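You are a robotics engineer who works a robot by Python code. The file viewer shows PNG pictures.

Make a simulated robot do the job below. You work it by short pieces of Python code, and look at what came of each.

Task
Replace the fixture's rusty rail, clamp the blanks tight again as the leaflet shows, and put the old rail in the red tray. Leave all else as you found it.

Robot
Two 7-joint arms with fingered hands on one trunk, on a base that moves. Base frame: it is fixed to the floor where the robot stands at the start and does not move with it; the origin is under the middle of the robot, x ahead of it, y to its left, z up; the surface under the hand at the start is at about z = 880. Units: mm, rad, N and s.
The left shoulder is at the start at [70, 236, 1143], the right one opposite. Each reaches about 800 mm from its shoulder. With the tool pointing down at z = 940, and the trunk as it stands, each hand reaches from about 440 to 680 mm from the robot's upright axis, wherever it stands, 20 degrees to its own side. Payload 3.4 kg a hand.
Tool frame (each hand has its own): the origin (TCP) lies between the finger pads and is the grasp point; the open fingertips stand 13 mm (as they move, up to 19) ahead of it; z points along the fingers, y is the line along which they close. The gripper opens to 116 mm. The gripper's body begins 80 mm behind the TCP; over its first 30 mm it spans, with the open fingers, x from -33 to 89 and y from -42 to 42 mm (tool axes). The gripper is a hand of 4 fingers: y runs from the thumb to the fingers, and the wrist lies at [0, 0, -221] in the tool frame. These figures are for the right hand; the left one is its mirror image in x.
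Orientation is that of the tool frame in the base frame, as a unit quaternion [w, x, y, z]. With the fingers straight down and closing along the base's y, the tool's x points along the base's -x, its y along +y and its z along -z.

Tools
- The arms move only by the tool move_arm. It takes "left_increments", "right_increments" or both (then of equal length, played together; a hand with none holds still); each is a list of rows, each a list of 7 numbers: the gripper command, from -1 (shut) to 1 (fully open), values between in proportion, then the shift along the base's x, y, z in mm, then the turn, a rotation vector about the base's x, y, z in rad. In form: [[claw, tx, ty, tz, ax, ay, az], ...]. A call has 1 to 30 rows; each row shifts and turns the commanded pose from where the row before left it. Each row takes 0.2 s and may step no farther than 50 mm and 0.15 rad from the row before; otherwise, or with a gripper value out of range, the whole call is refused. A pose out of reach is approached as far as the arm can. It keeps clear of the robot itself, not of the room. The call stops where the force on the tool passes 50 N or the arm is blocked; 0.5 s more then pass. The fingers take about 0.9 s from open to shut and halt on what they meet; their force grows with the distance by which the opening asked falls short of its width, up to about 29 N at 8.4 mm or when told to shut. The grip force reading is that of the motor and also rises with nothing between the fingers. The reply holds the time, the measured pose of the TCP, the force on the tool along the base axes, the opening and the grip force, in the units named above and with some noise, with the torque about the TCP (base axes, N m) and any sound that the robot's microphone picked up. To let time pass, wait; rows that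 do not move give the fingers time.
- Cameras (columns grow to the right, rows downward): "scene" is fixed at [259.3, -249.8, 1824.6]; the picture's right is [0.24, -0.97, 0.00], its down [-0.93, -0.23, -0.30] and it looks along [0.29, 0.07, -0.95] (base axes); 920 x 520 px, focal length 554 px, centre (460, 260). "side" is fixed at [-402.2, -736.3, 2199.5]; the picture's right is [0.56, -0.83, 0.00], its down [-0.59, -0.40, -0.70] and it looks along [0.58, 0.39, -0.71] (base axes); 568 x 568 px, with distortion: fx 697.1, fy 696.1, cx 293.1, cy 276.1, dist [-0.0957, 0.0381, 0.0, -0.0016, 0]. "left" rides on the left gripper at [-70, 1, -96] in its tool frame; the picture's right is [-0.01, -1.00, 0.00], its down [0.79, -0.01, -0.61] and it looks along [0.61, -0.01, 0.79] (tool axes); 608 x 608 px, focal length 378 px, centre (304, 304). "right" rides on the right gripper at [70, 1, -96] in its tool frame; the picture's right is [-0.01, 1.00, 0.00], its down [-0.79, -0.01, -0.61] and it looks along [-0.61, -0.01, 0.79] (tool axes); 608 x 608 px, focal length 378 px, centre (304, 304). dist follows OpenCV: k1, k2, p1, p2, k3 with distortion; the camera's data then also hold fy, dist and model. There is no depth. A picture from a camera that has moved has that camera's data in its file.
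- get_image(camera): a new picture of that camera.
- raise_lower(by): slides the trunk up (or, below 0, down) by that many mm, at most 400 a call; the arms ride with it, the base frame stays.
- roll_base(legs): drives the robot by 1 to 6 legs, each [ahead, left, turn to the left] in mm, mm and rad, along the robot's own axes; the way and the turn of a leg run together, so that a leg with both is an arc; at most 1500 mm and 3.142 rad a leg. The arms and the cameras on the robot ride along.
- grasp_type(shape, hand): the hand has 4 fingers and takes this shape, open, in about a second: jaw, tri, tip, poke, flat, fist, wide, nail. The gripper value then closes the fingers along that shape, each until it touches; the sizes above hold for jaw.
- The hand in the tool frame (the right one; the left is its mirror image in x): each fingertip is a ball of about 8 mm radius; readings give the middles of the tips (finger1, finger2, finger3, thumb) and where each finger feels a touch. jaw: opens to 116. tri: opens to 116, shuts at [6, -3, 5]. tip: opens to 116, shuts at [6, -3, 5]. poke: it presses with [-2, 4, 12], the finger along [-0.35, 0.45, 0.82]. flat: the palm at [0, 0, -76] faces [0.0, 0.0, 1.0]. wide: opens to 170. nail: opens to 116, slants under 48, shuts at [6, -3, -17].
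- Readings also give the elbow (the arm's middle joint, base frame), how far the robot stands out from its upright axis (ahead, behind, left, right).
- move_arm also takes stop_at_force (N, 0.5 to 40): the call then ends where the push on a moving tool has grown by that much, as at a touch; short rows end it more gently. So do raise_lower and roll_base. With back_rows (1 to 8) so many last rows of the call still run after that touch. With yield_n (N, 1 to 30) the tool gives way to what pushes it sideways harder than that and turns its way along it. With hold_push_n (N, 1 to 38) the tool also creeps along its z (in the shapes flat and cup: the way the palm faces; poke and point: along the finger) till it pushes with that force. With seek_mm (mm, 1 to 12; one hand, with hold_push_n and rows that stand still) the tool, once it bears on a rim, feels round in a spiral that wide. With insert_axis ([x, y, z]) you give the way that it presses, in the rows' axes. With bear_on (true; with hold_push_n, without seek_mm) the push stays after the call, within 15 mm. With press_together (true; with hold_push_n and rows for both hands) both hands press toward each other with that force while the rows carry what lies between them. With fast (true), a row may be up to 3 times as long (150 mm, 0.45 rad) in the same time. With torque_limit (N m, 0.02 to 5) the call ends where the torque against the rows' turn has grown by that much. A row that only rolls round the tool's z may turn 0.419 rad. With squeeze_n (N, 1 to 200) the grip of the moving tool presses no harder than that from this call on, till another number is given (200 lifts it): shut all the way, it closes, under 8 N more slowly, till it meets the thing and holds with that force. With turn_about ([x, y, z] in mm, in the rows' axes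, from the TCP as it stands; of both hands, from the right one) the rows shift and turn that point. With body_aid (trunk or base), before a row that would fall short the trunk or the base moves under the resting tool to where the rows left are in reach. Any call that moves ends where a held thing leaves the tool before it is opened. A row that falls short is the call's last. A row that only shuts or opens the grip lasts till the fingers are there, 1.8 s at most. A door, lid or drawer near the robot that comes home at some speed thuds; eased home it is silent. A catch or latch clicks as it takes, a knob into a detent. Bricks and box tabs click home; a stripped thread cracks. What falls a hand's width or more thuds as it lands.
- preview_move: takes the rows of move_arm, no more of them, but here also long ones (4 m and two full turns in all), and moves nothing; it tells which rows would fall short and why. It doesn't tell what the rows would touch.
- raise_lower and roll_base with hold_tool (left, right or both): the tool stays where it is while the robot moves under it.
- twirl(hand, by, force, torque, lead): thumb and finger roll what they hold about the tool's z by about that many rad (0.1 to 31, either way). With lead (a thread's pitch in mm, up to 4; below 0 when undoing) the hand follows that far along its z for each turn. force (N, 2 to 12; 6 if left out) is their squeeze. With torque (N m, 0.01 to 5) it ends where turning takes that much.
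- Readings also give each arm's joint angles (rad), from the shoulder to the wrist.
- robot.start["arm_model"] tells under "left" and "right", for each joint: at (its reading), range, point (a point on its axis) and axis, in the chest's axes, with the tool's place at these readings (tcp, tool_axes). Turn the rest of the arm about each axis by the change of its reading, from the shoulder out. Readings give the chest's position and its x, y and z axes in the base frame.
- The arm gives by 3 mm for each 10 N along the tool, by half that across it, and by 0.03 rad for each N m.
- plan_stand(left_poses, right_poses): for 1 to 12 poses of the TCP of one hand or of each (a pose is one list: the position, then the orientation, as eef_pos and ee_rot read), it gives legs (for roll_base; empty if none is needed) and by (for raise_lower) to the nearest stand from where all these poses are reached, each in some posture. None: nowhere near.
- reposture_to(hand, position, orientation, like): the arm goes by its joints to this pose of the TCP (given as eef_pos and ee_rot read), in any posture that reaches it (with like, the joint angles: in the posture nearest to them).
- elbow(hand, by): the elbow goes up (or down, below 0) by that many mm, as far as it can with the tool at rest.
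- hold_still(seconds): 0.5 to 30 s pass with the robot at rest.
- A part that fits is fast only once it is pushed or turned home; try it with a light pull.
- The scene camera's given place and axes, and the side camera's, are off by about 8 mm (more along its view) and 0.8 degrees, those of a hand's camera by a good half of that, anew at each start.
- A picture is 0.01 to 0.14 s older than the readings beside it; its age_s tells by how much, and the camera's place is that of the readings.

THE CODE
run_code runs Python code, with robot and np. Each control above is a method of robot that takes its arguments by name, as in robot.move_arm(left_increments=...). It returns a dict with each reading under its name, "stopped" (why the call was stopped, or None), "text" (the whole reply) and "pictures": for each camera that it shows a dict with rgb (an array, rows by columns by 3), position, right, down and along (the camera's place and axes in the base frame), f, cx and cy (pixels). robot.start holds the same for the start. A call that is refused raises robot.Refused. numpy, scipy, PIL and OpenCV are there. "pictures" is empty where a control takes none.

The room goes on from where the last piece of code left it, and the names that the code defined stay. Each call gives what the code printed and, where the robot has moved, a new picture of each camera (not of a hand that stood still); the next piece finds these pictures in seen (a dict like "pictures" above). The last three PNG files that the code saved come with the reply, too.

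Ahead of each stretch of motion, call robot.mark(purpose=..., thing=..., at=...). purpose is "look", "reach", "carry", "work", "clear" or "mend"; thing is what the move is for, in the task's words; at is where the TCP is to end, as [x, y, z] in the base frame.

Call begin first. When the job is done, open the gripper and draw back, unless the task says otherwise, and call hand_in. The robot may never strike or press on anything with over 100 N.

Request:
begin()

```text
The code runs in /workdir/runs/start0.
time_s: 0.0
left_eef_pos: [411.3, -34.4, 1036.9]
left_ee_rot: [0.0, 0.0, 1.0, 0.0]
left_ft_force: [-1.0, -0.2, 0.3]
left_torque: [0.0, 0.0, 0.0]
left_grip_width: 115.9
left_grip_force: 0.1
left_shape: jaw
left_fingertips: [[-18.8, 65.8, 5.5], [19.3, 66.4, 5.7], [19.2, -65.4, 4.7], [-19.2, -66.0, 4.8]]
left_joint angles: [1.63, 0.155, -1.276, 1.585, -1.508, 1.873, -0.124]
left_elbow: [343.9, 249.9, 1170.4]
right_eef_pos: [363.8, -392.1, 1133.1]
right_ee_rot: [0.0, 0.0, 1.0, 0.001]
right_ft_force: [-0.9, -0.3, -0.3]
right_torque: [-0.03, 0.0, -0.03]
right_grip_width: 115.9
right_grip_force: 0.0
right_shape: jaw
right_fingertips: [[18.8, 65.7, 4.8], [-19.0, 65.7, 5.4], [-19.4, -65.6, 5.3], [19.1, -65.8, 5.3]]
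right_joint angles: [0.19, 2.155, 0.133, 1.861, -0.916, 1.698, 1.887]
right_elbow: [72.1, -464.5, 1301.0]
trunk travel left (down, up): [-650.0, 290.0]
robot x, y, heading: [0.5, 0.9, -0.002]
stands out: [506.0, 263.0, 312.0, 537.0]
chest position: [2.9, -2.0, 1143.5]
chest axes: [[1.0, 0.0, -0.0023], [0.0, 1.0, 0.0015], [0.0023, -0.0015, 1.0]]
at 0 s; pictures: scene, right, left, side
```

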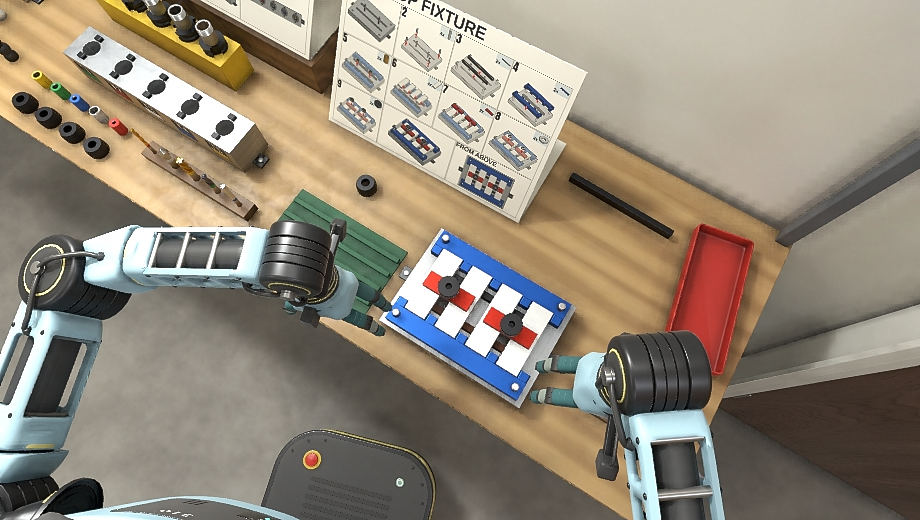

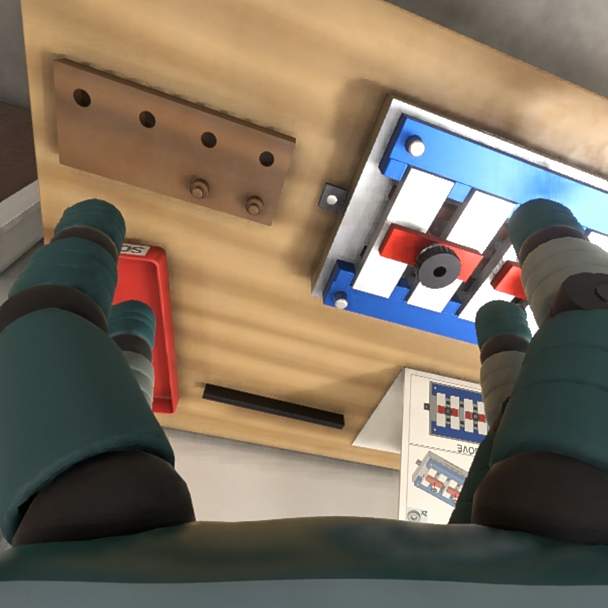

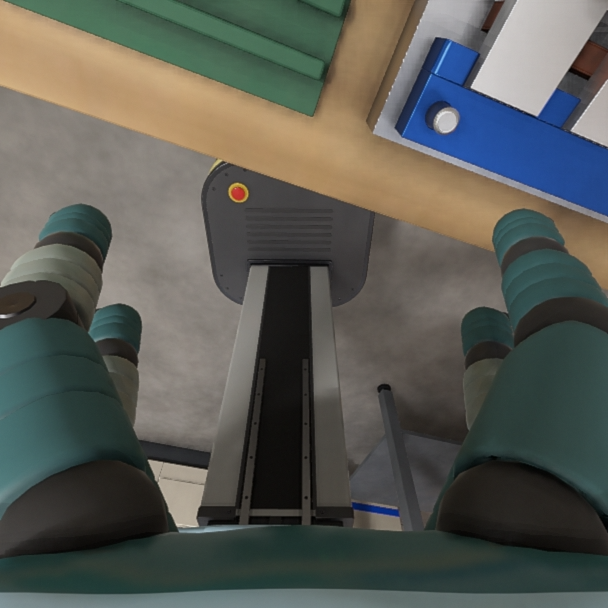

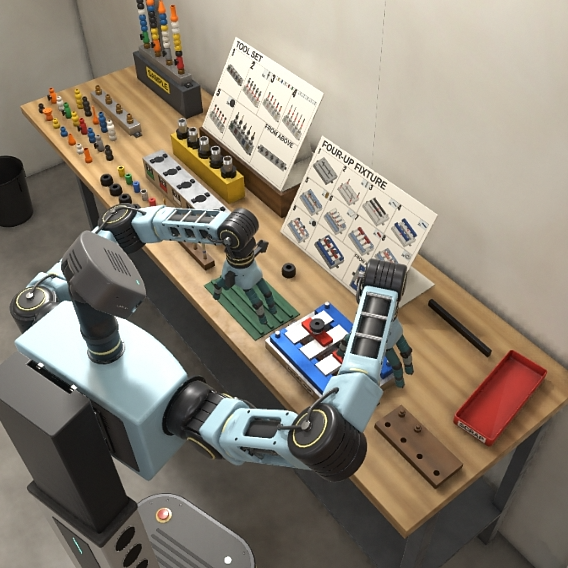

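```python
from PIL import Image
import cv2, os
print(os.getcwd(), robot.start.keys())
P=robot.start['pictures']
for k,v in P.items(): print(k,{a:(b if a!='rgb' else b.shape) for a,b in v.items()})
def crop(img,box,s,name):
    x0,y0,x1,y1=box
    im=Image.fromarray(img[y0:y1,x0:x1]).resize((int((x1-x0)*s),int((y1-y0)*s)),Image.BICUBIC); im.save(name)
crop(P['scene']['rgb'],(320,0,600,230),4.5,'a.png')
crop(P['scene']['rgb'],(360,200,600,420),5,'b.png')
crop(P['side']['rgb'],(270,125,450,320),5.5,'c.png')
print(robot.start['arm_model'])
```

```text
/workdir/runs/start0 dict_keys(['stopped', 'text', 'time_s', 'left_eef_pos', 'left_ee_rot', 'left_ft_force', 'left_torque', 'left_grip_width', 'left_grip_force', 'left_shape', 'left_fingertips', 'left_joint angles', 'left_elbow', 'right_eef_pos', 'right_ee_rot', 'right_ft_force', 'right_torque', 'right_grip_width', 'right_grip_force', 'right_shape', 'right_fingertips', 'right_joint angles', 'right_elbow', 'trunk travel left (down, up)', 'robot x, y, heading', 'stands out', 'chest position', 'chest axes', 'pictures', 'arm_model'])
scene {'position': array([ 259.3, -249.8, 1824.6]), 'right': array([ 0.2397, -0.9708,  0.    ]), 'down': array([-0.9252, -0.2285, -0.3031]), 'along': array([ 0.2943,  0.0727, -0.953 ]), 'f': 553.8, 'cx': 460.0, 'cy': 260.0, 'age_s': 0.028, 'rgb': (520, 920, 3)}
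right {'position': array([ 293.6, -393.4, 1228.3]), 'right': array([0.0085, 1.    , 0.002 ]), 'down': array([ 0.7958, -0.008 ,  0.6056]), 'along': array([ 0.6055, -0.0036, -0.7958]), 'f': 377.7, 'cx': 304.0, 'cy': 304.0, 'age_s': 0.047, 'rgb': (608, 608, 3)}
left {'position': array([ 479.5,  -31.8, 1133.8]), 'right': array([ 9.8e-03, -1.0e+00, -4.0e-04]), 'down': array([-0.795 , -0.0081,  0.6065]), 'along': array([-0.6065, -0.0056, -0.7951]), 'f': 377.7, 'cx': 304.0, 'cy': 304.0, 'age_s': 0.02, 'rgb': (608, 608, 3)}
side {'position': array([-402.2, -736.3, 2199.5]), 'right': array([ 0.5633, -0.8262,  0.    ]), 'down': array([-0.5892, -0.4017, -0.701 ]), 'along': array([ 0.5792,  0.3949, -0.7131]), 'f': 697.1, 'cx': 293.1, 'cy': 276.1, 'fy': 696.1, 'dist': array([-0.0957,  0.0381,  0.    , -0.0016,  0.    ]), 'model': 'radial', 'age_s': 0.043, 'rgb': (568, 568, 3)}
{'left': {'at': [1.62961, 0.15568, -1.27653, 1.58476, -1.50762, 1.87221, -0.12357], 'range': [[-1.15192, 2.96706], [-0.40143, 2.56563], [-2.56563, 2.56563], [0.03491, 2.51327], [-2.86234, 2.86234], [-2.00713, 2.00713], [-3.00197, 3.00197]], 'point': [[67.4, 170.9, 0.0], [67.4, 237.8, -0.1], [148.3, 250.5, 4.8], [340.9, 253.1, 24.9], [380.5, 165.2, 55.8], [404.6, -30.3, 117.5], [404.8, -30.4, 62.5]], 'axis': [[0.0, -1.0, 0.0015], [-0.061, 0.0015, 0.9981], [-0.9861, -0.1551, -0.06], [0.1032, -0.2879, -0.9521], [-0.1167, 0.9471, -0.299], [0.9923, 0.1235, 0.0039], [-0.0042, 0.0017, 1.0]], 'slides': [False, False, False, False, False, False, False], 'tcp': [405.5, -30.7, -103.9], 'tool_axes': [[-1.0, -0.0002, -0.0042], [-0.0002, 1.0, -0.0017], [0.0042, -0.0017, -1.0]]}, 'right': {'at': [0.18954, 2.15566, 0.13334, 1.8607, -0.91682, 1.69838, 1.88705], 'range': [[-1.15192, 2.96706], [-0.40143, 2.56563], [-2.56563, 2.56563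], [0.03491, 2.51327], [-2.86234, 2.86234], [-2.00713, 2.00713], [-3.00197, 3.00197]], 'point': [[67.4, -167.5, 0.5], [67.4, -234.4, 0.6], [58.8, -302.8, 45.2], [65.9, -460.1, 157.7], [162.3, -452.4, 187.7], [356.8, -388.6, 214.5], [357.0, -388.7, 159.5]], 'axis': [[0.0, -1.0, 0.0015], [-0.9817, -0.0003, -0.1906], [-0.1052, -0.833, 0.5431], [-0.2881, 0.5483, 0.7851], [0.9422, 0.3089, 0.13], [-0.3112, 0.9503, -0.0029], [0.0035, -0.0019, -1.0]], 'slides': [False, False, False, False, False, False, False], 'tcp': [357.6, -389.1, -6.9], 'tool_axes': [[-1.0, -0.0002, -0.0035], [-0.0002, 1.0, -0.0019], [0.0035, -0.0019, -1.0]]}}
at 0 s; pictures: a.png, b.png, c.png
```

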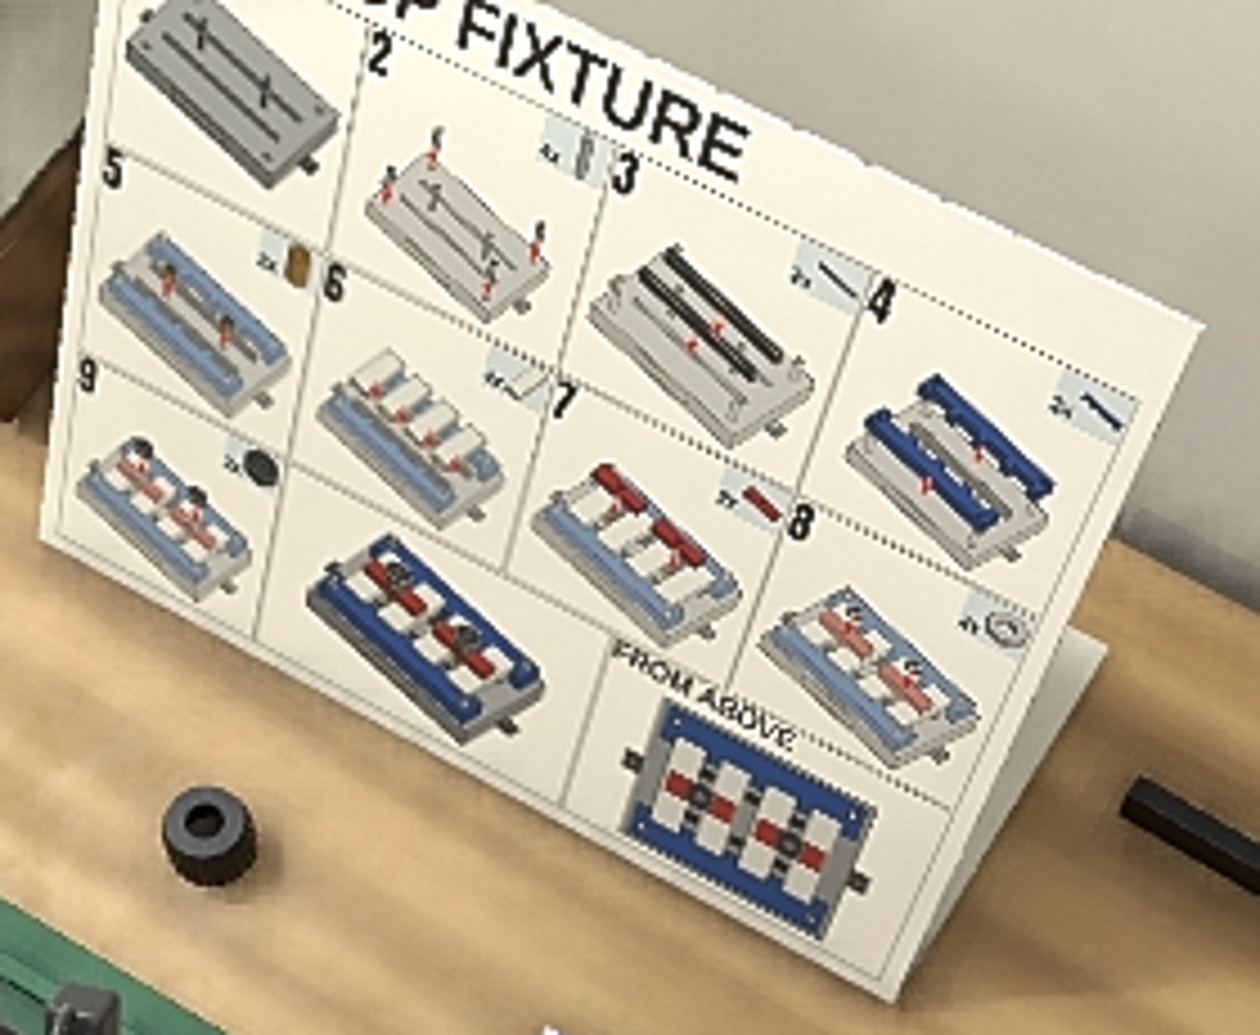

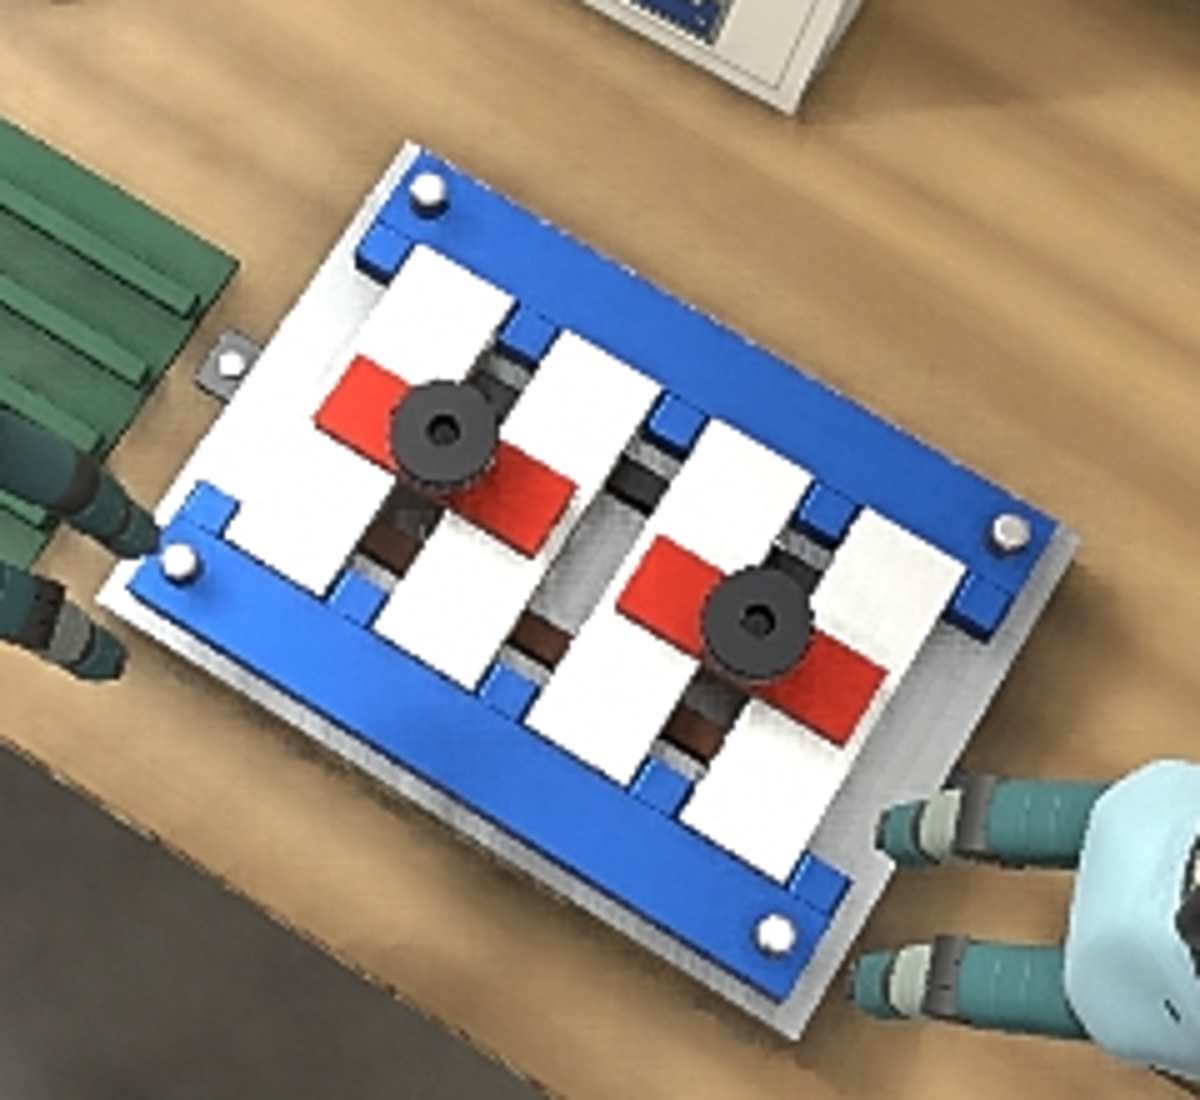

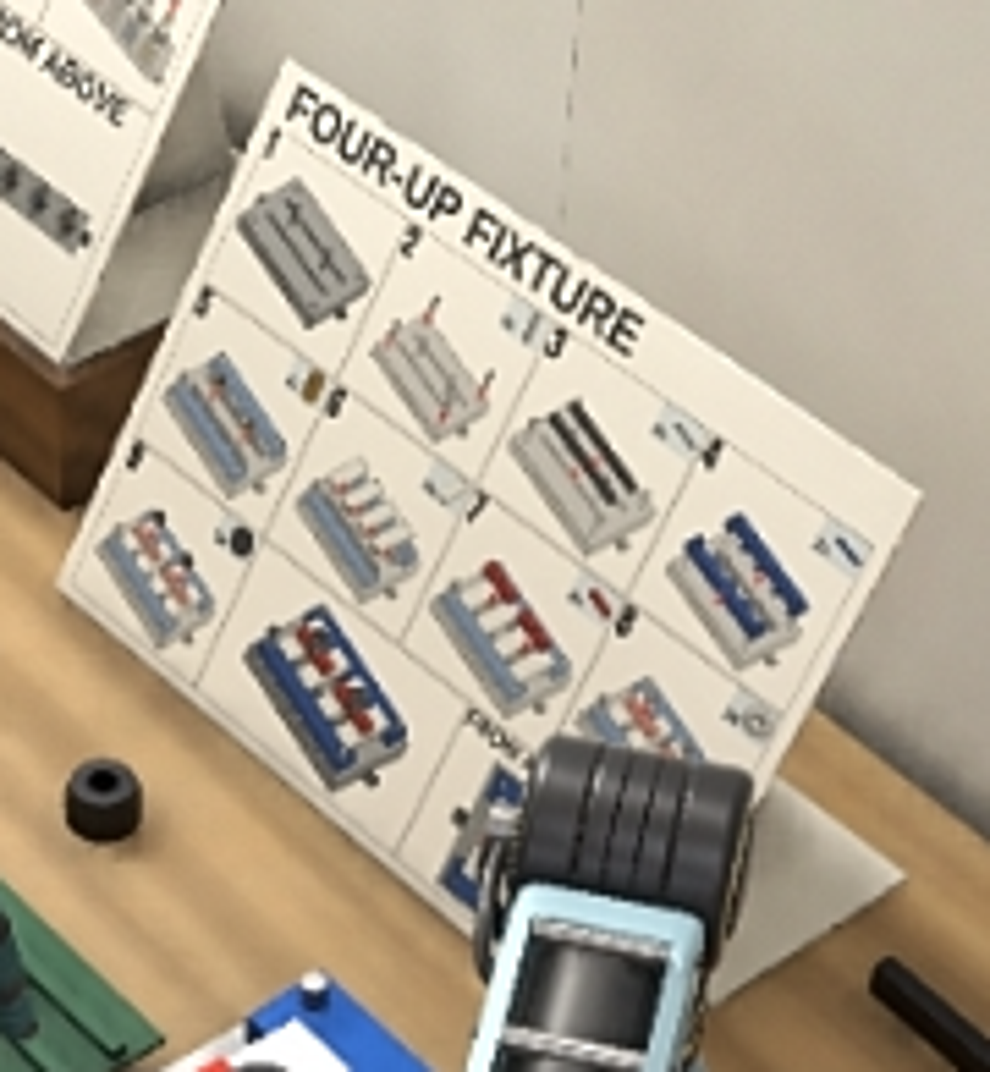

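```python
def avg(cam,n=8):
    ims=[]
    for i in range(n):
        r=robot.get_image(camera=cam)
        p=r['pictures'][cam]
        ims.append(p['rgb'].astype(np.float32))
    p=dict(p); p['rgb']=np.clip(np.mean(ims,0),0,255).astype(np.uint8)
    return p
S0=avg('scene',10); D0=avg('side',8); R0=avg('right',6); L0=avg('left',6)
src=np.float32([[345,-28],[587,72],[518,221],[329,120]])
dst=np.float32([[0,0],[1500,0],[1500,1060],[0,1060]])
H=cv2.getPerspectiveTransform(src,dst)
Image.fromarray(cv2.warpPerspective(S0['rgb'],H,(1500,1060),flags=cv2.INTER_CUBIC)).save('a.png')
crop(R0['rgb'],(300,80,608,360),4,'b.png')
crop(R0['rgb'],(30,40,330,260),4,'c.png')
```

```text
at 0 s; pictures: a.png, b.png, c.png
```

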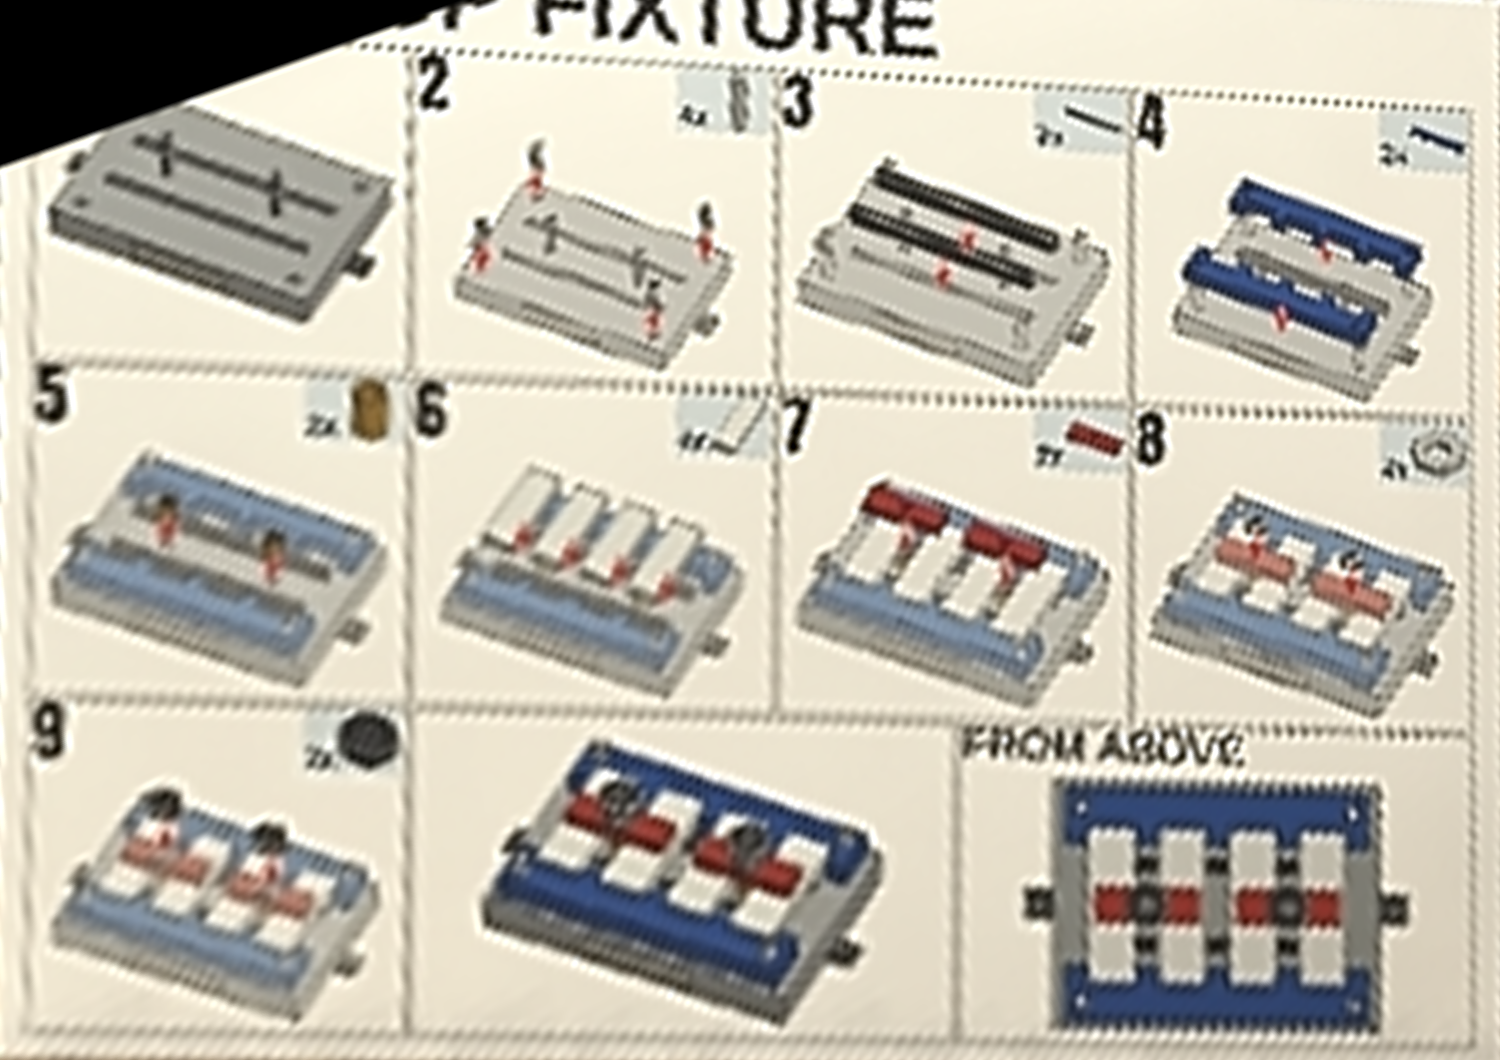

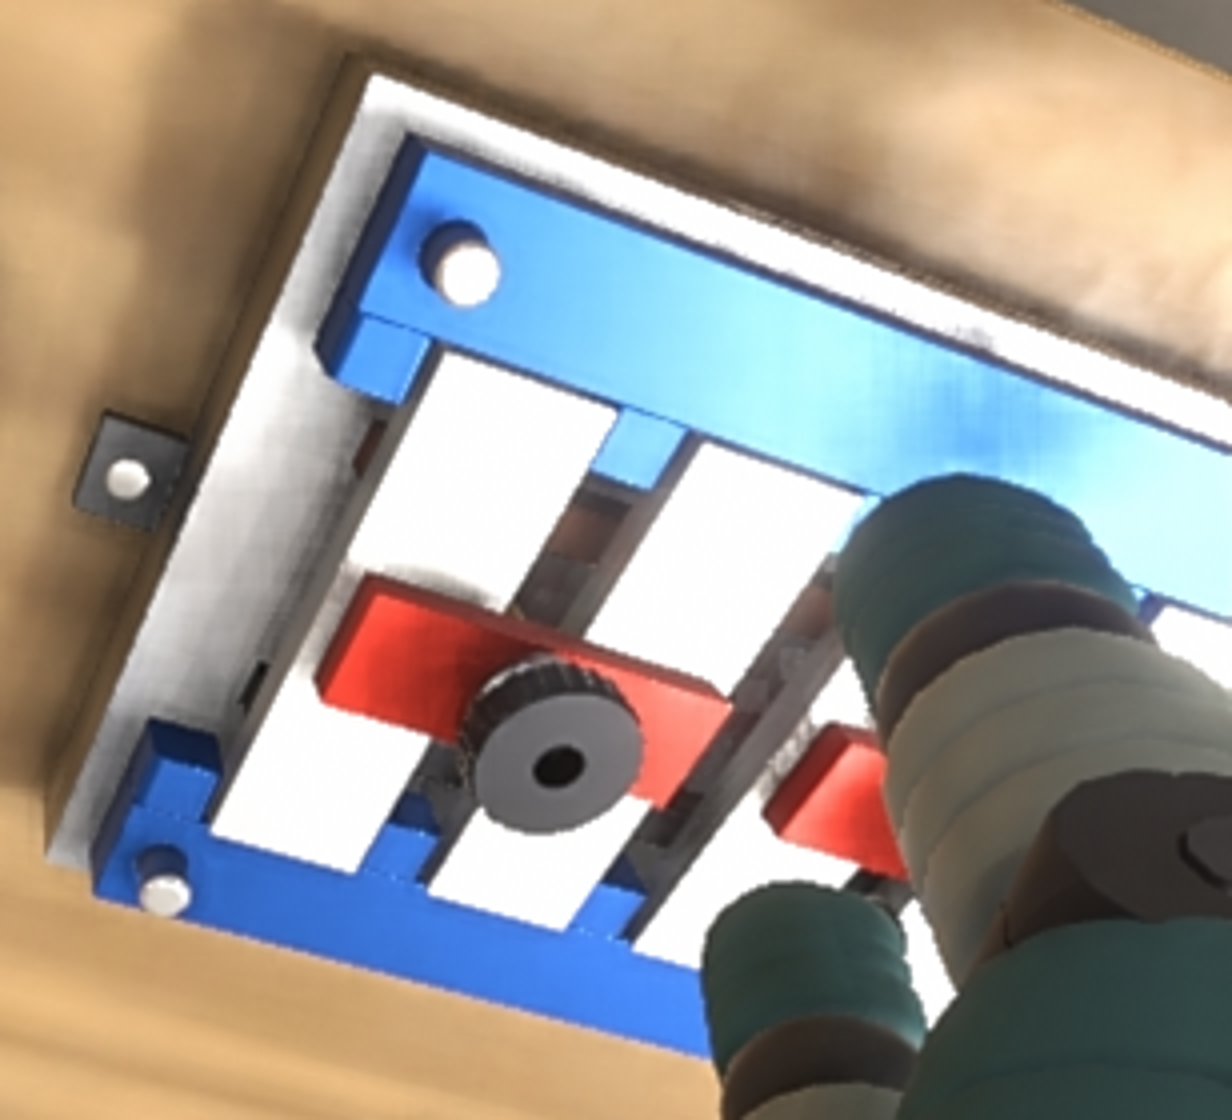

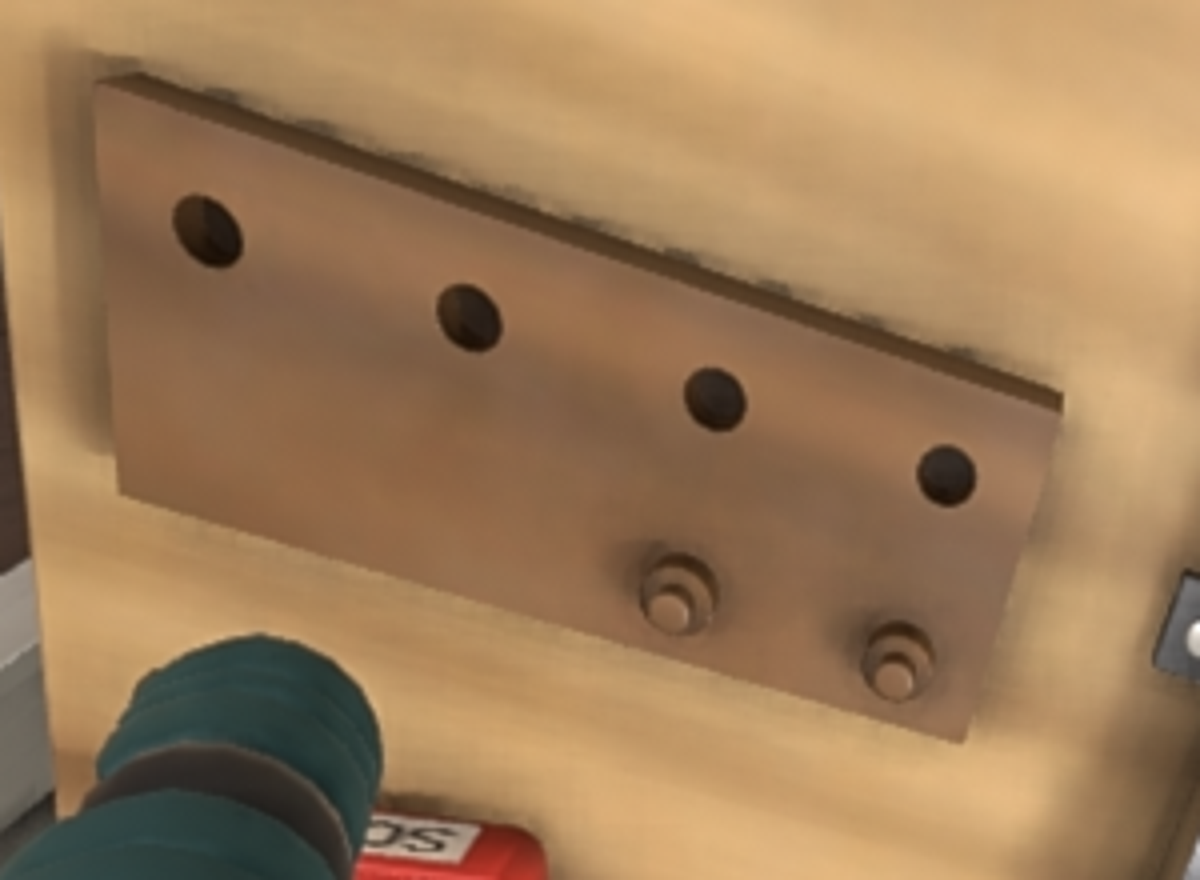

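```python
from scipy.spatial.transform import Rotation as Rot
from scipy.optimize import least_squares
np.set_printoptions(precision=2,suppress=True,linewidth=150)
def ray(p,u,v):
    x=(u-p['cx'])/p['f']; y=(v-p['cy'])/p.get('fy',p['f'])
    if 'dist' in p and p['dist'] is not None:
        xy=cv2.undistortPoints(np.array([[[x,y]]],float),np.eye(3),np.array(p['dist'],float))[0,0]; x,y=xy
    d=np.array(p['along'])+x*np.array(p['right'])+y*np.array(p['down'])
    return np.array(p['position'],float),d/np.linalg.norm(d)
def onz(p,u,v,z):
    o,d=ray(p,u,v); return o+d*(z-o[2])/d[2]
def proj(p,X):
    X=np.atleast_2d(np.array(X,float))-p['position']
    z=X@p['along']; x=X@p['right']/z; y=X@p['down']/z
    if 'dist' in p and p['dist'] is not None:
        k1,k2,p1,p2,k3=p['dist']; r2=x*x+y*y; s=1+k1*r2+k2*r2**2+k3*r2**3
        x,y=x*s+2*p1*x*y+p2*(r2+2*x*x), y*s+p1*(r2+2*y*y)+2*p2*x*y
    return np.squeeze(np.stack([p['cx']+p['f']*x,p['cy']+p.get('fy',p['f'])*y],-1))
def tri(*obs):
    A=np.zeros((3,3));b=np.zeros(3);rs=[ray(*o) for o in obs]
    for o,d in rs:
        M=np.eye(3)-np.outer(d,d);A+=M;b+=M@o
    X=np.linalg.solve(A,b)
    return X,[round(float(np.linalg.norm(np.cross(X-o,d))),1) for o,d in rs]
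print('NR',tri((S0,515.2,387),(R0,417,148)))
print('FR',tri((S0,562,306.4),(R0,341,303.75)))
print('nut2',tri((S0,511.4,324),(R0,439.5,271.5)))
print('NL',tri((S0,395.6,312.4),(L0,446,120)))
crop(D0['rgb'],(190,250,430,420),5,'a.png')
crop(L0['rgb'],(330,0,608,230),4.5,'b.png')
crop(D0['rgb'],(360,280,568,500),5,'c.png')
```

```text
NR (array([ 354.99, -316.92,  971.07]), [7.8, 7.8])
FR (array([ 488.02, -361.05,  971.08]), [2.2, 2.2])
nut2 (array([ 440.38, -290.45,  990.83]), [5.5, 5.5])
NL (array([ 430.74, -102.47,  916.66]), [7.4, 7.4])
at 0 s; pictures: a.png, b.png, c.png
```

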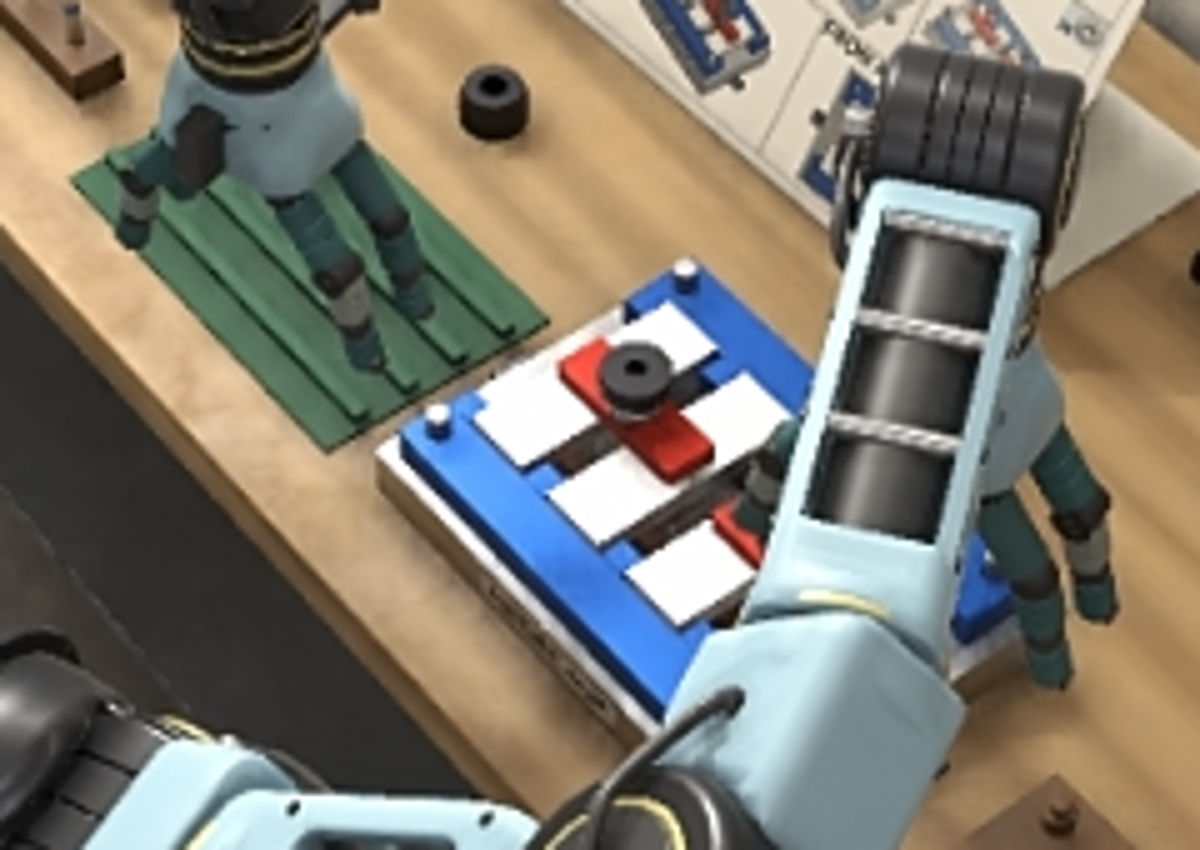

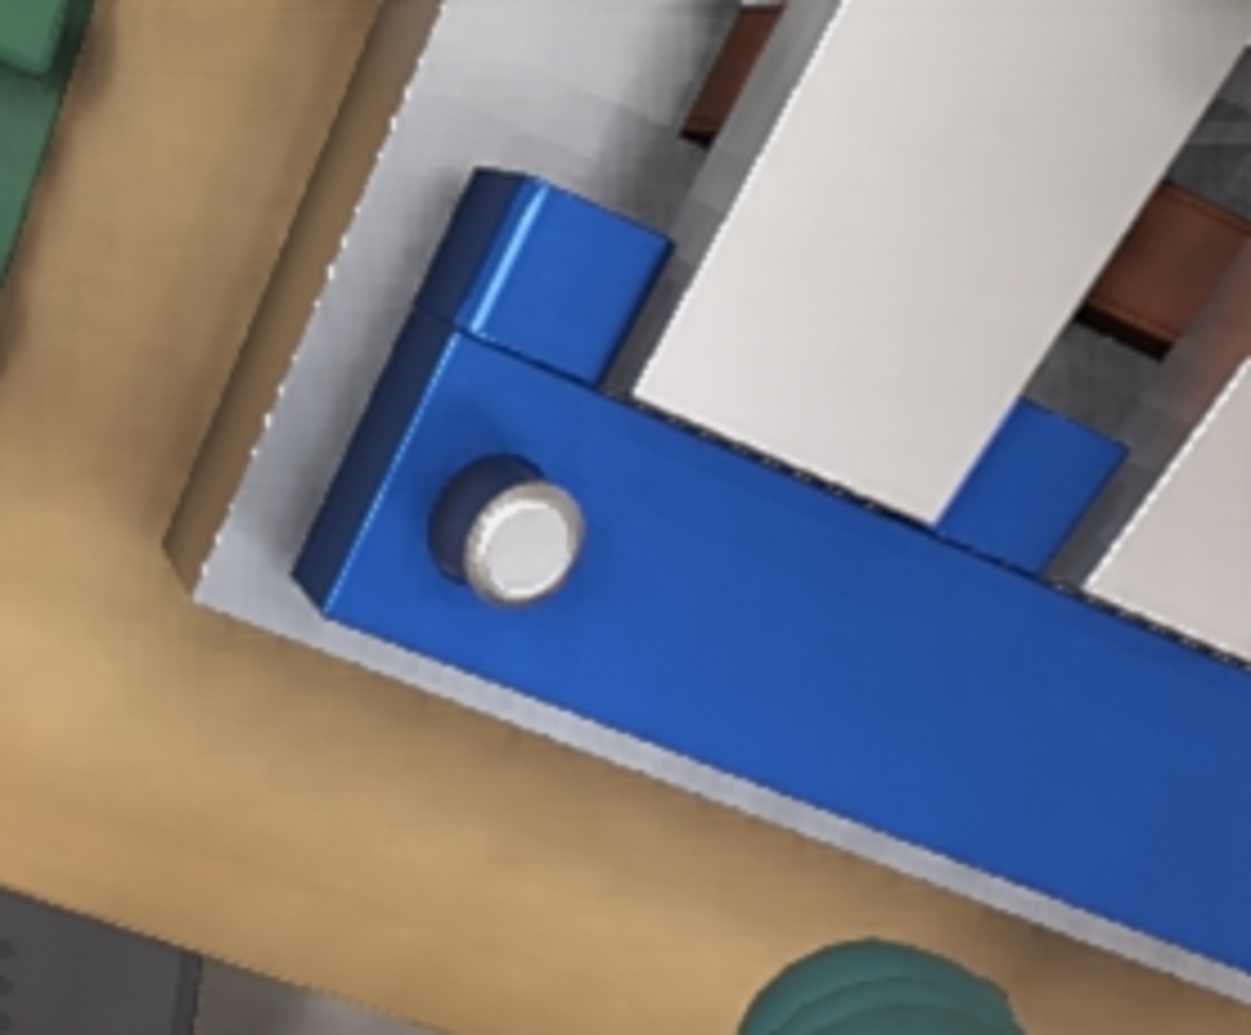

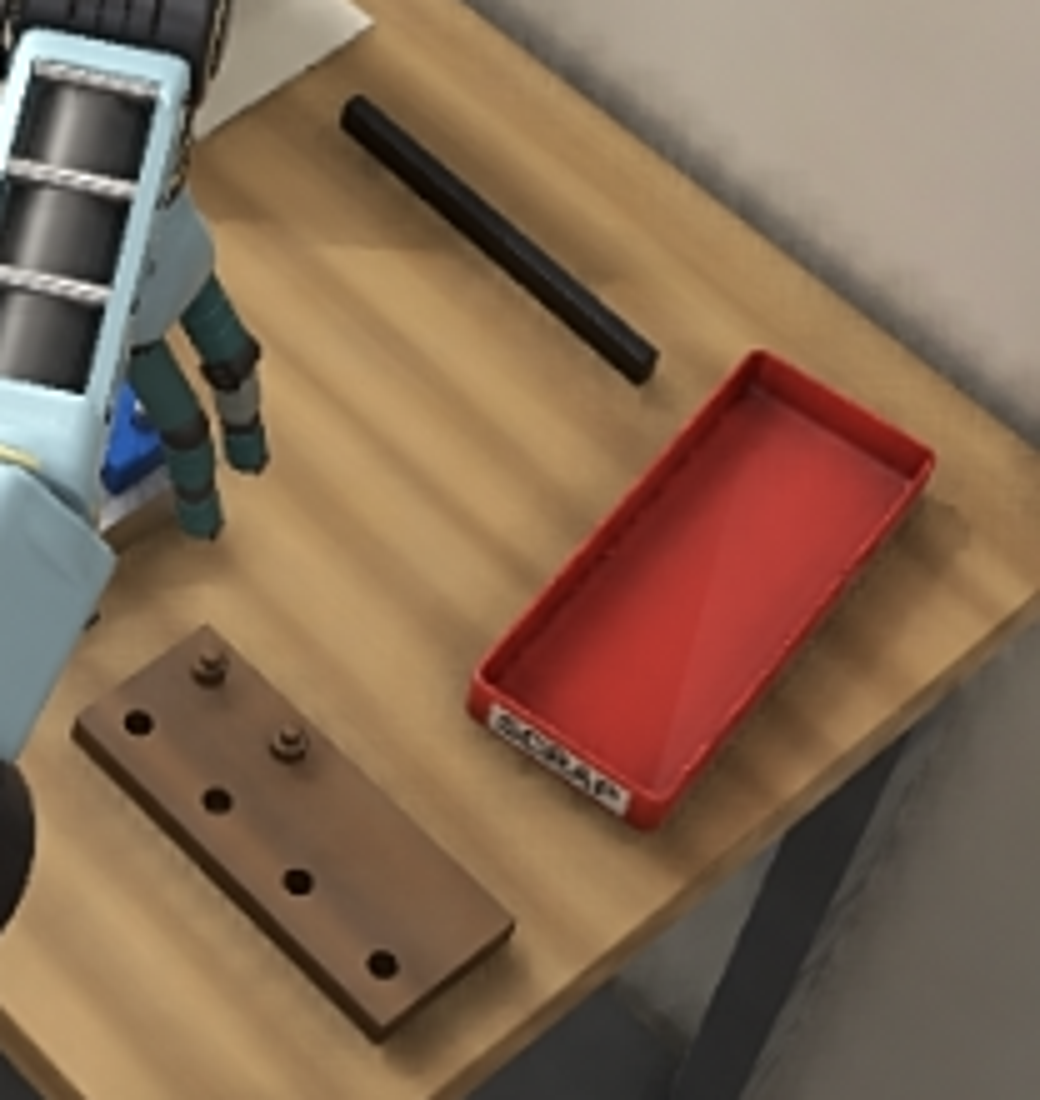

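```python
def adj(p,prm):
    # prm: 3 shift (cam axes), 3 rot (cam axes)
    q=dict(p); M=np.stack([p['right'],p['down'],p['along']],1).astype(float)
    U,_,Vt=np.linalg.svd(M); M=U@Vt
    q['position']=np.array(p['position'],float)+M@prm[:3]
    M2=M@Rot.from_rotvec(prm[3:6]).as_matrix()
    q['right'],q['down'],q['along']=M2.T
    return q
VIEWS={'S0':(S0,'scene'),'D0':(D0,'side'),'R0':(R0,'right'),'L0':(L0,'left')}
OBS=[]
def ob(view,**kw):
    for k,v in kw.items(): OBS.append((view,k,v))
ob('S0',FL=(445.6,237.6),FR=(562,306.4),NL=(395.6,312.4),NR=(515.2,387),nut1=(448.6,286),nut2=(511.4,324),
   matFR=(407.8,252.8),plNL=(379.4,319.8),plNR=(519.2,408.2),plFR=(575.8,307.4),plFL=(441.6,228.2),tabL=(406.2,272.4),collet=(365.3,182.3),
   b1NL=(405.2,307),b1NR=(424,319),b2NL=(434.4,326),b4NR=(517,376.4),b4NL=(496,363.4),b4FR=(553.2,314),b4FL=(533,301),b3NR=(485.8,357),b3FR=(522.4,294.4),b3FL=(502.4,283.4),
   b1FL=(444.6,248.8),b1FR=(463.2,259.4),b2FL=(473.4,265.8),b2NR=(454.2,338),b3NL=(464.8,344.4),b2FR=(492.6,277.4))
ob('D0',FL=(327,304),NL=(277.4,333),nut1=(317,323.6),collet=(288.8,267),matFR=(299.8,314.4),matNR=(256,340.4),plNL=(265.6,340.4),
   h1=(387.6,424.4),h2=(403.4,440.2),h3=(419.6,456.4),h4=(436.4,473),p1=(401.8,411.6),p2=(418,427.6),
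   b1NL=(284.4,333.4),b1NR=(293.6,343.4),b2NL=(299.6,348.8),b2NR=(309.4,359),b3NL=(315,364.8),b3NR=(325.4,375.4),b1FL=(324.4,310),b1FR=(333.8,319.6),b2FL=(339.6,324.8))
ob('R0',NR=(417,148),FR=(341,303.75),nut2=(439.5,271.5),h4=(82,97.75),h3=(147.25,119.5),h2=(208.75,139.75),h1=(266.5,159),p2=(196.75,193),p1=(253.25,210),
   plNR=(392.75,98.25),b4NR=(411,167.75),b4NL=(454,182.25),b3NR=(476.5,190.75),b4FR=(352.75,288),b4FL=(389.25,298),b3FR=(407,302.75),b3FL=(441,312.5))
ob('L0',NL=(446.4,120.6),plNL=(373.1,133.3),matNR=(313,116),b1NL=(471.1,87.3),b1NR=(538,116.7),b2NL=(571.1,130.2))
CAL={c:np.zeros(6) for c in ['scene','side','right','left']}
PT={}
SAMEZ=[['FL','FR','NL','NR'],['nut1','nut2'],['h1','h2','h3','h4'],['p1','p2'],['plNL','plNR','plFR','plFL'],['matFR','matNR'],
       ['b%d%s'%(i,c) for i in (1,2,3,4) for c in ('NL','NR','FL','FR')]]
KNOWN={}
def BA(verbose=True):
    names=sorted({o[1] for o in OBS}); cams=list(CAL)
    x0=[CAL[c] for c in cams]
    for n in names:
        if n in PT: x0.append(PT[n])
        else:
            o=[o for o in OBS if o[1]==n][0]; x0.append(onz(VIEWS[o[0]][0],*o[2],930))
    hv=[v for v in VIEWS if VIEWS[v][1] in('left','right')]
    x0=np.concatenate(x0+[np.zeros(6*len(hv))])
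    n0=24+3*len(names)
    def f(x):
        C={c:x[6*i:6*i+6] for i,c in enumerate(cams)}; X={n:x[24+3*i:27+3*i] for i,n in enumerate(names)}
        E={v:x[n0+6*i:n0+6*i+6] for i,v in enumerate(hv)}
        V={v:adj(p,C[c]+E.get(v,0)) for v,(p,c) in VIEWS.items()}
        r=[(proj(V[v],X[n])-uv)/0.6 for v,n,uv in OBS]
        for c in cams:
            s=(5,0.009) if c in('scene','side') else (3,0.005)
            r+= [C[c][:3]/s[0],C[c][3:]/s[1]]
        for v in hv: r+=[E[v][:3]/0.4,E[v][3:]/0.0015]
        for g in SAMEZ:
            z=np.array([X[n][2] for n in g if n in X])
            if len(z)>1: r.append((z-z.mean())/0.3)
        for n,(p,s) in KNOWN.items():
            if n in X: r.append((X[n]-p)/np.array(s))
        r.append(np.array([(X[n][2]-920)/100 for n in names]))
        return np.concatenate(r)
    s=least_squares(f,x0,loss='soft_l1',x_scale='jac')
    for i,c in enumerate(cams): CAL[c]=s.x[6*i:6*i+6]
    for i,n in enumerate(names): PT[n]=s.x[24+3*i:27+3*i]
    r=f(s.x)[:2*len(OBS)].reshape(-1,2)*0.6
    if verbose:
        for c in cams: print(c,CAL[c][:3],np.degrees(CAL[c][3:]))
        print('rms',np.sqrt((r**2).mean()),[(OBS[i][0],OBS[i][1],r[i].round(1)) for i in np.where(np.abs(r).max(1)>1.5)[0]])
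BA()
def frame():
    global O,U,V,TH
    O=np.mean([PT[k] for k in('FL','FR','NL','NR')],0); O[2]=0
    U=(PT['FL']+PT['NL']-PT['FR']-PT['NR']); U[2]=0; U/=np.linalg.norm(U)   # to the left along the fixture
    V=np.array([U[1],-U[0],0]); TH=np.arctan2(V[1],V[0])
frame()
def toF(p): p=np.array(p)-O; return np.array([p@V,p@U,p[2]])
def fromF(a,l,z): return O+a*V+l*U+np.array([0,0,z])
print(O,np.degrees(TH))
for n in PT: print(n,PT[n],toF(PT[n]))
```

```text
scene [-0.2  -4.32  6.25] [0.88 0.1  0.2 ]
side [-0.91 -0.09 -0.96] [ 0.12 -0.48  0.31]
right [-0.91  0.19 -1.82] [-0.05  0.04 -0.21]
left [-0.29 -0.18  0.8 ] [ 0.03 -0.01  0.07]
rms 0.21446822244879532 []
[ 477.3  -228.92    0.  ] -18.3565210342627
FL [ 584.73 -145.65  939.67] [ 75.74 112.87 939.67]
FR [ 513.72 -359.6   939.68] [  75.72 -112.56  939.68]
NL [440.68 -98.77 939.68] [-75.74 111.99 939.68]
NR [ 370.06 -311.65  939.69] [ -75.72 -112.3   939.69]
b1FL [ 568.07 -148.05  932.03] [ 60.69 105.33 932.03]
b1FR [ 556.44 -183.24  932.02] [ 60.73  68.28 932.02]
b1NL [ 453.52 -109.6   932.03] [-60.14 105.76 932.03]
b1NR [ 441.35 -145.45  932.07] [-60.4   67.9  932.07]
b2FL [ 549.67 -202.92  932.01] [ 60.51  47.47 932.01]
b2FR [ 537.38 -238.63  932.02] [ 60.09   9.7  932.02]
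b2NL [ 435.31 -164.38  931.97] [-60.17  48.03 931.97]
b2NR [ 423.09 -200.53  932.02] [-60.39   9.87 932.02]
b3FL [ 531.2  -257.11  932.01] [ 60.04  -9.78 932.01]
b3FR [ 519.23 -293.32  931.98] [ 60.08 -47.92 931.98]
b3NL [ 416.89 -219.76  932.01] [-60.22 -10.34 932.01]
b3NR [ 405.31 -255.83  932.05] [-59.84 -48.21 932.05]
b4FL [ 512.98 -311.92  932.01] [ 60.01 -67.54 932.01]
b4FR [ 500.36 -348.55  932.04] [  59.57 -106.28  932.04]
b4NL [ 398.62 -275.27  932.  ] [-60.07 -68.77 932.  ]
b4NR [ 386.94 -311.53  932.02] [ -59.74 -106.87  932.02]
collet [669.92  28.56 900.47] [101.74 305.04 900.47]
h1 [ 389.93 -426.85  897.28] [ -20.58 -215.38  897.28]
h2 [ 374.12 -473.94  897.27] [ -20.76 -265.05  897.27]
h3 [ 358.44 -521.14  897.26] [ -20.78 -314.79  897.26]
h4 [ 342.65 -568.18  897.26] [ -20.95 -364.41  897.26]
matFR [562.07 -79.99 880.59] [ 33.56 168.04 880.59]
matNR [430.89 -37.53 880.59] [-104.32  167.04  880.59]
nut1 [ 495.67 -173.66  968.54] [  0.04  58.23 968.54]
nut2 [ 459.1  -284.37  968.52] [  0.19 -58.37 968.52]
p1 [ 430.68 -440.37  909.18] [  22.35 -215.37  909.18]
p2 [ 414.71 -488.34  909.17] [  22.3  -265.93  909.17]
plFL [ 612.4  -130.73  907.39] [ 97.31 135.74 907.39]
plFR [ 526.5  -386.5   907.39] [  96.32 -134.07  907.39]
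plNL [427.49 -70.62 907.39] [-97.13 134.56 907.39]
plNR [ 342.55 -327.16  907.39] [ -96.95 -135.68  907.39]
tabL [515.02 -93.76 920.  ] [ -6.76 140.16 920.  ]
at 0 s; pictures: none, as the robot has not moved
```

```python
def C_(p,c): return adj(p,CAL[c])
def rect(p,z,a0,a1,l0,l1,s,name=None,grid=10,lab=50):
    # picture: up = +a (ahead), left = +l
    W=int((l1-l0)*s);Hh=int((a1-a0)*s)
    ll,aa=np.meshgrid(l1-(np.arange(W)+.5)/s,a1-(np.arange(Hh)+.5)/s)
    X=O+aa[...,None]*V+ll[...,None]*U+np.array([0,0,z])
    uv=proj(p,X.reshape(-1,3)).reshape(Hh,W,2).astype(np.float32)-0.5
    im=cv2.remap(p['rgb'],uv[...,0],uv[...,1],cv2.INTER_CUBIC)
    if grid:
        ov=im.copy()
        for a in range(int(np.ceil(a0/grid))*grid,int(a1)+1,grid):
            y=int((a1-a)*s); cv2.line(ov,(0,y),(W,y),(255,255,0) if a%lab else (255,0,255),1)
        for l in range(int(np.ceil(l0/grid))*grid,int(l1)+1,grid):
            x=int((l1-l)*s); cv2.line(ov,(x,0),(x,Hh),(255,255,0) if l%lab else (255,0,255),1)
        im=cv2.addWeighted(im,.72,ov,.28,0)
        for a in range(int(np.ceil(a0/lab))*lab,int(a1)+1,lab): cv2.putText(im,str(a),(2,int((a1-a)*s)-2),0,.5,(0,255,0),1)
        for l in range(int(np.ceil(l0/lab))*lab,int(l1)+1,lab): cv2.putText(im,str(l),(int((l1-l)*s)+2,14),0,.5,(0,255,0),1)
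    if name: Image.fromarray(im).save(name)
    return im
rect(C_(S0,'scene'),881,-180,300,-520,450,1.6,'a.png',grid=50)
rect(C_(D0,'side'),881,-180,300,-520,450,1.6,'b.png',grid=50)
rect(C_(S0,'scene'),916,-100,100,-140,140,5,'c.png');
```

```text
at 0 s; pictures: a.png, b.png, c.png
```

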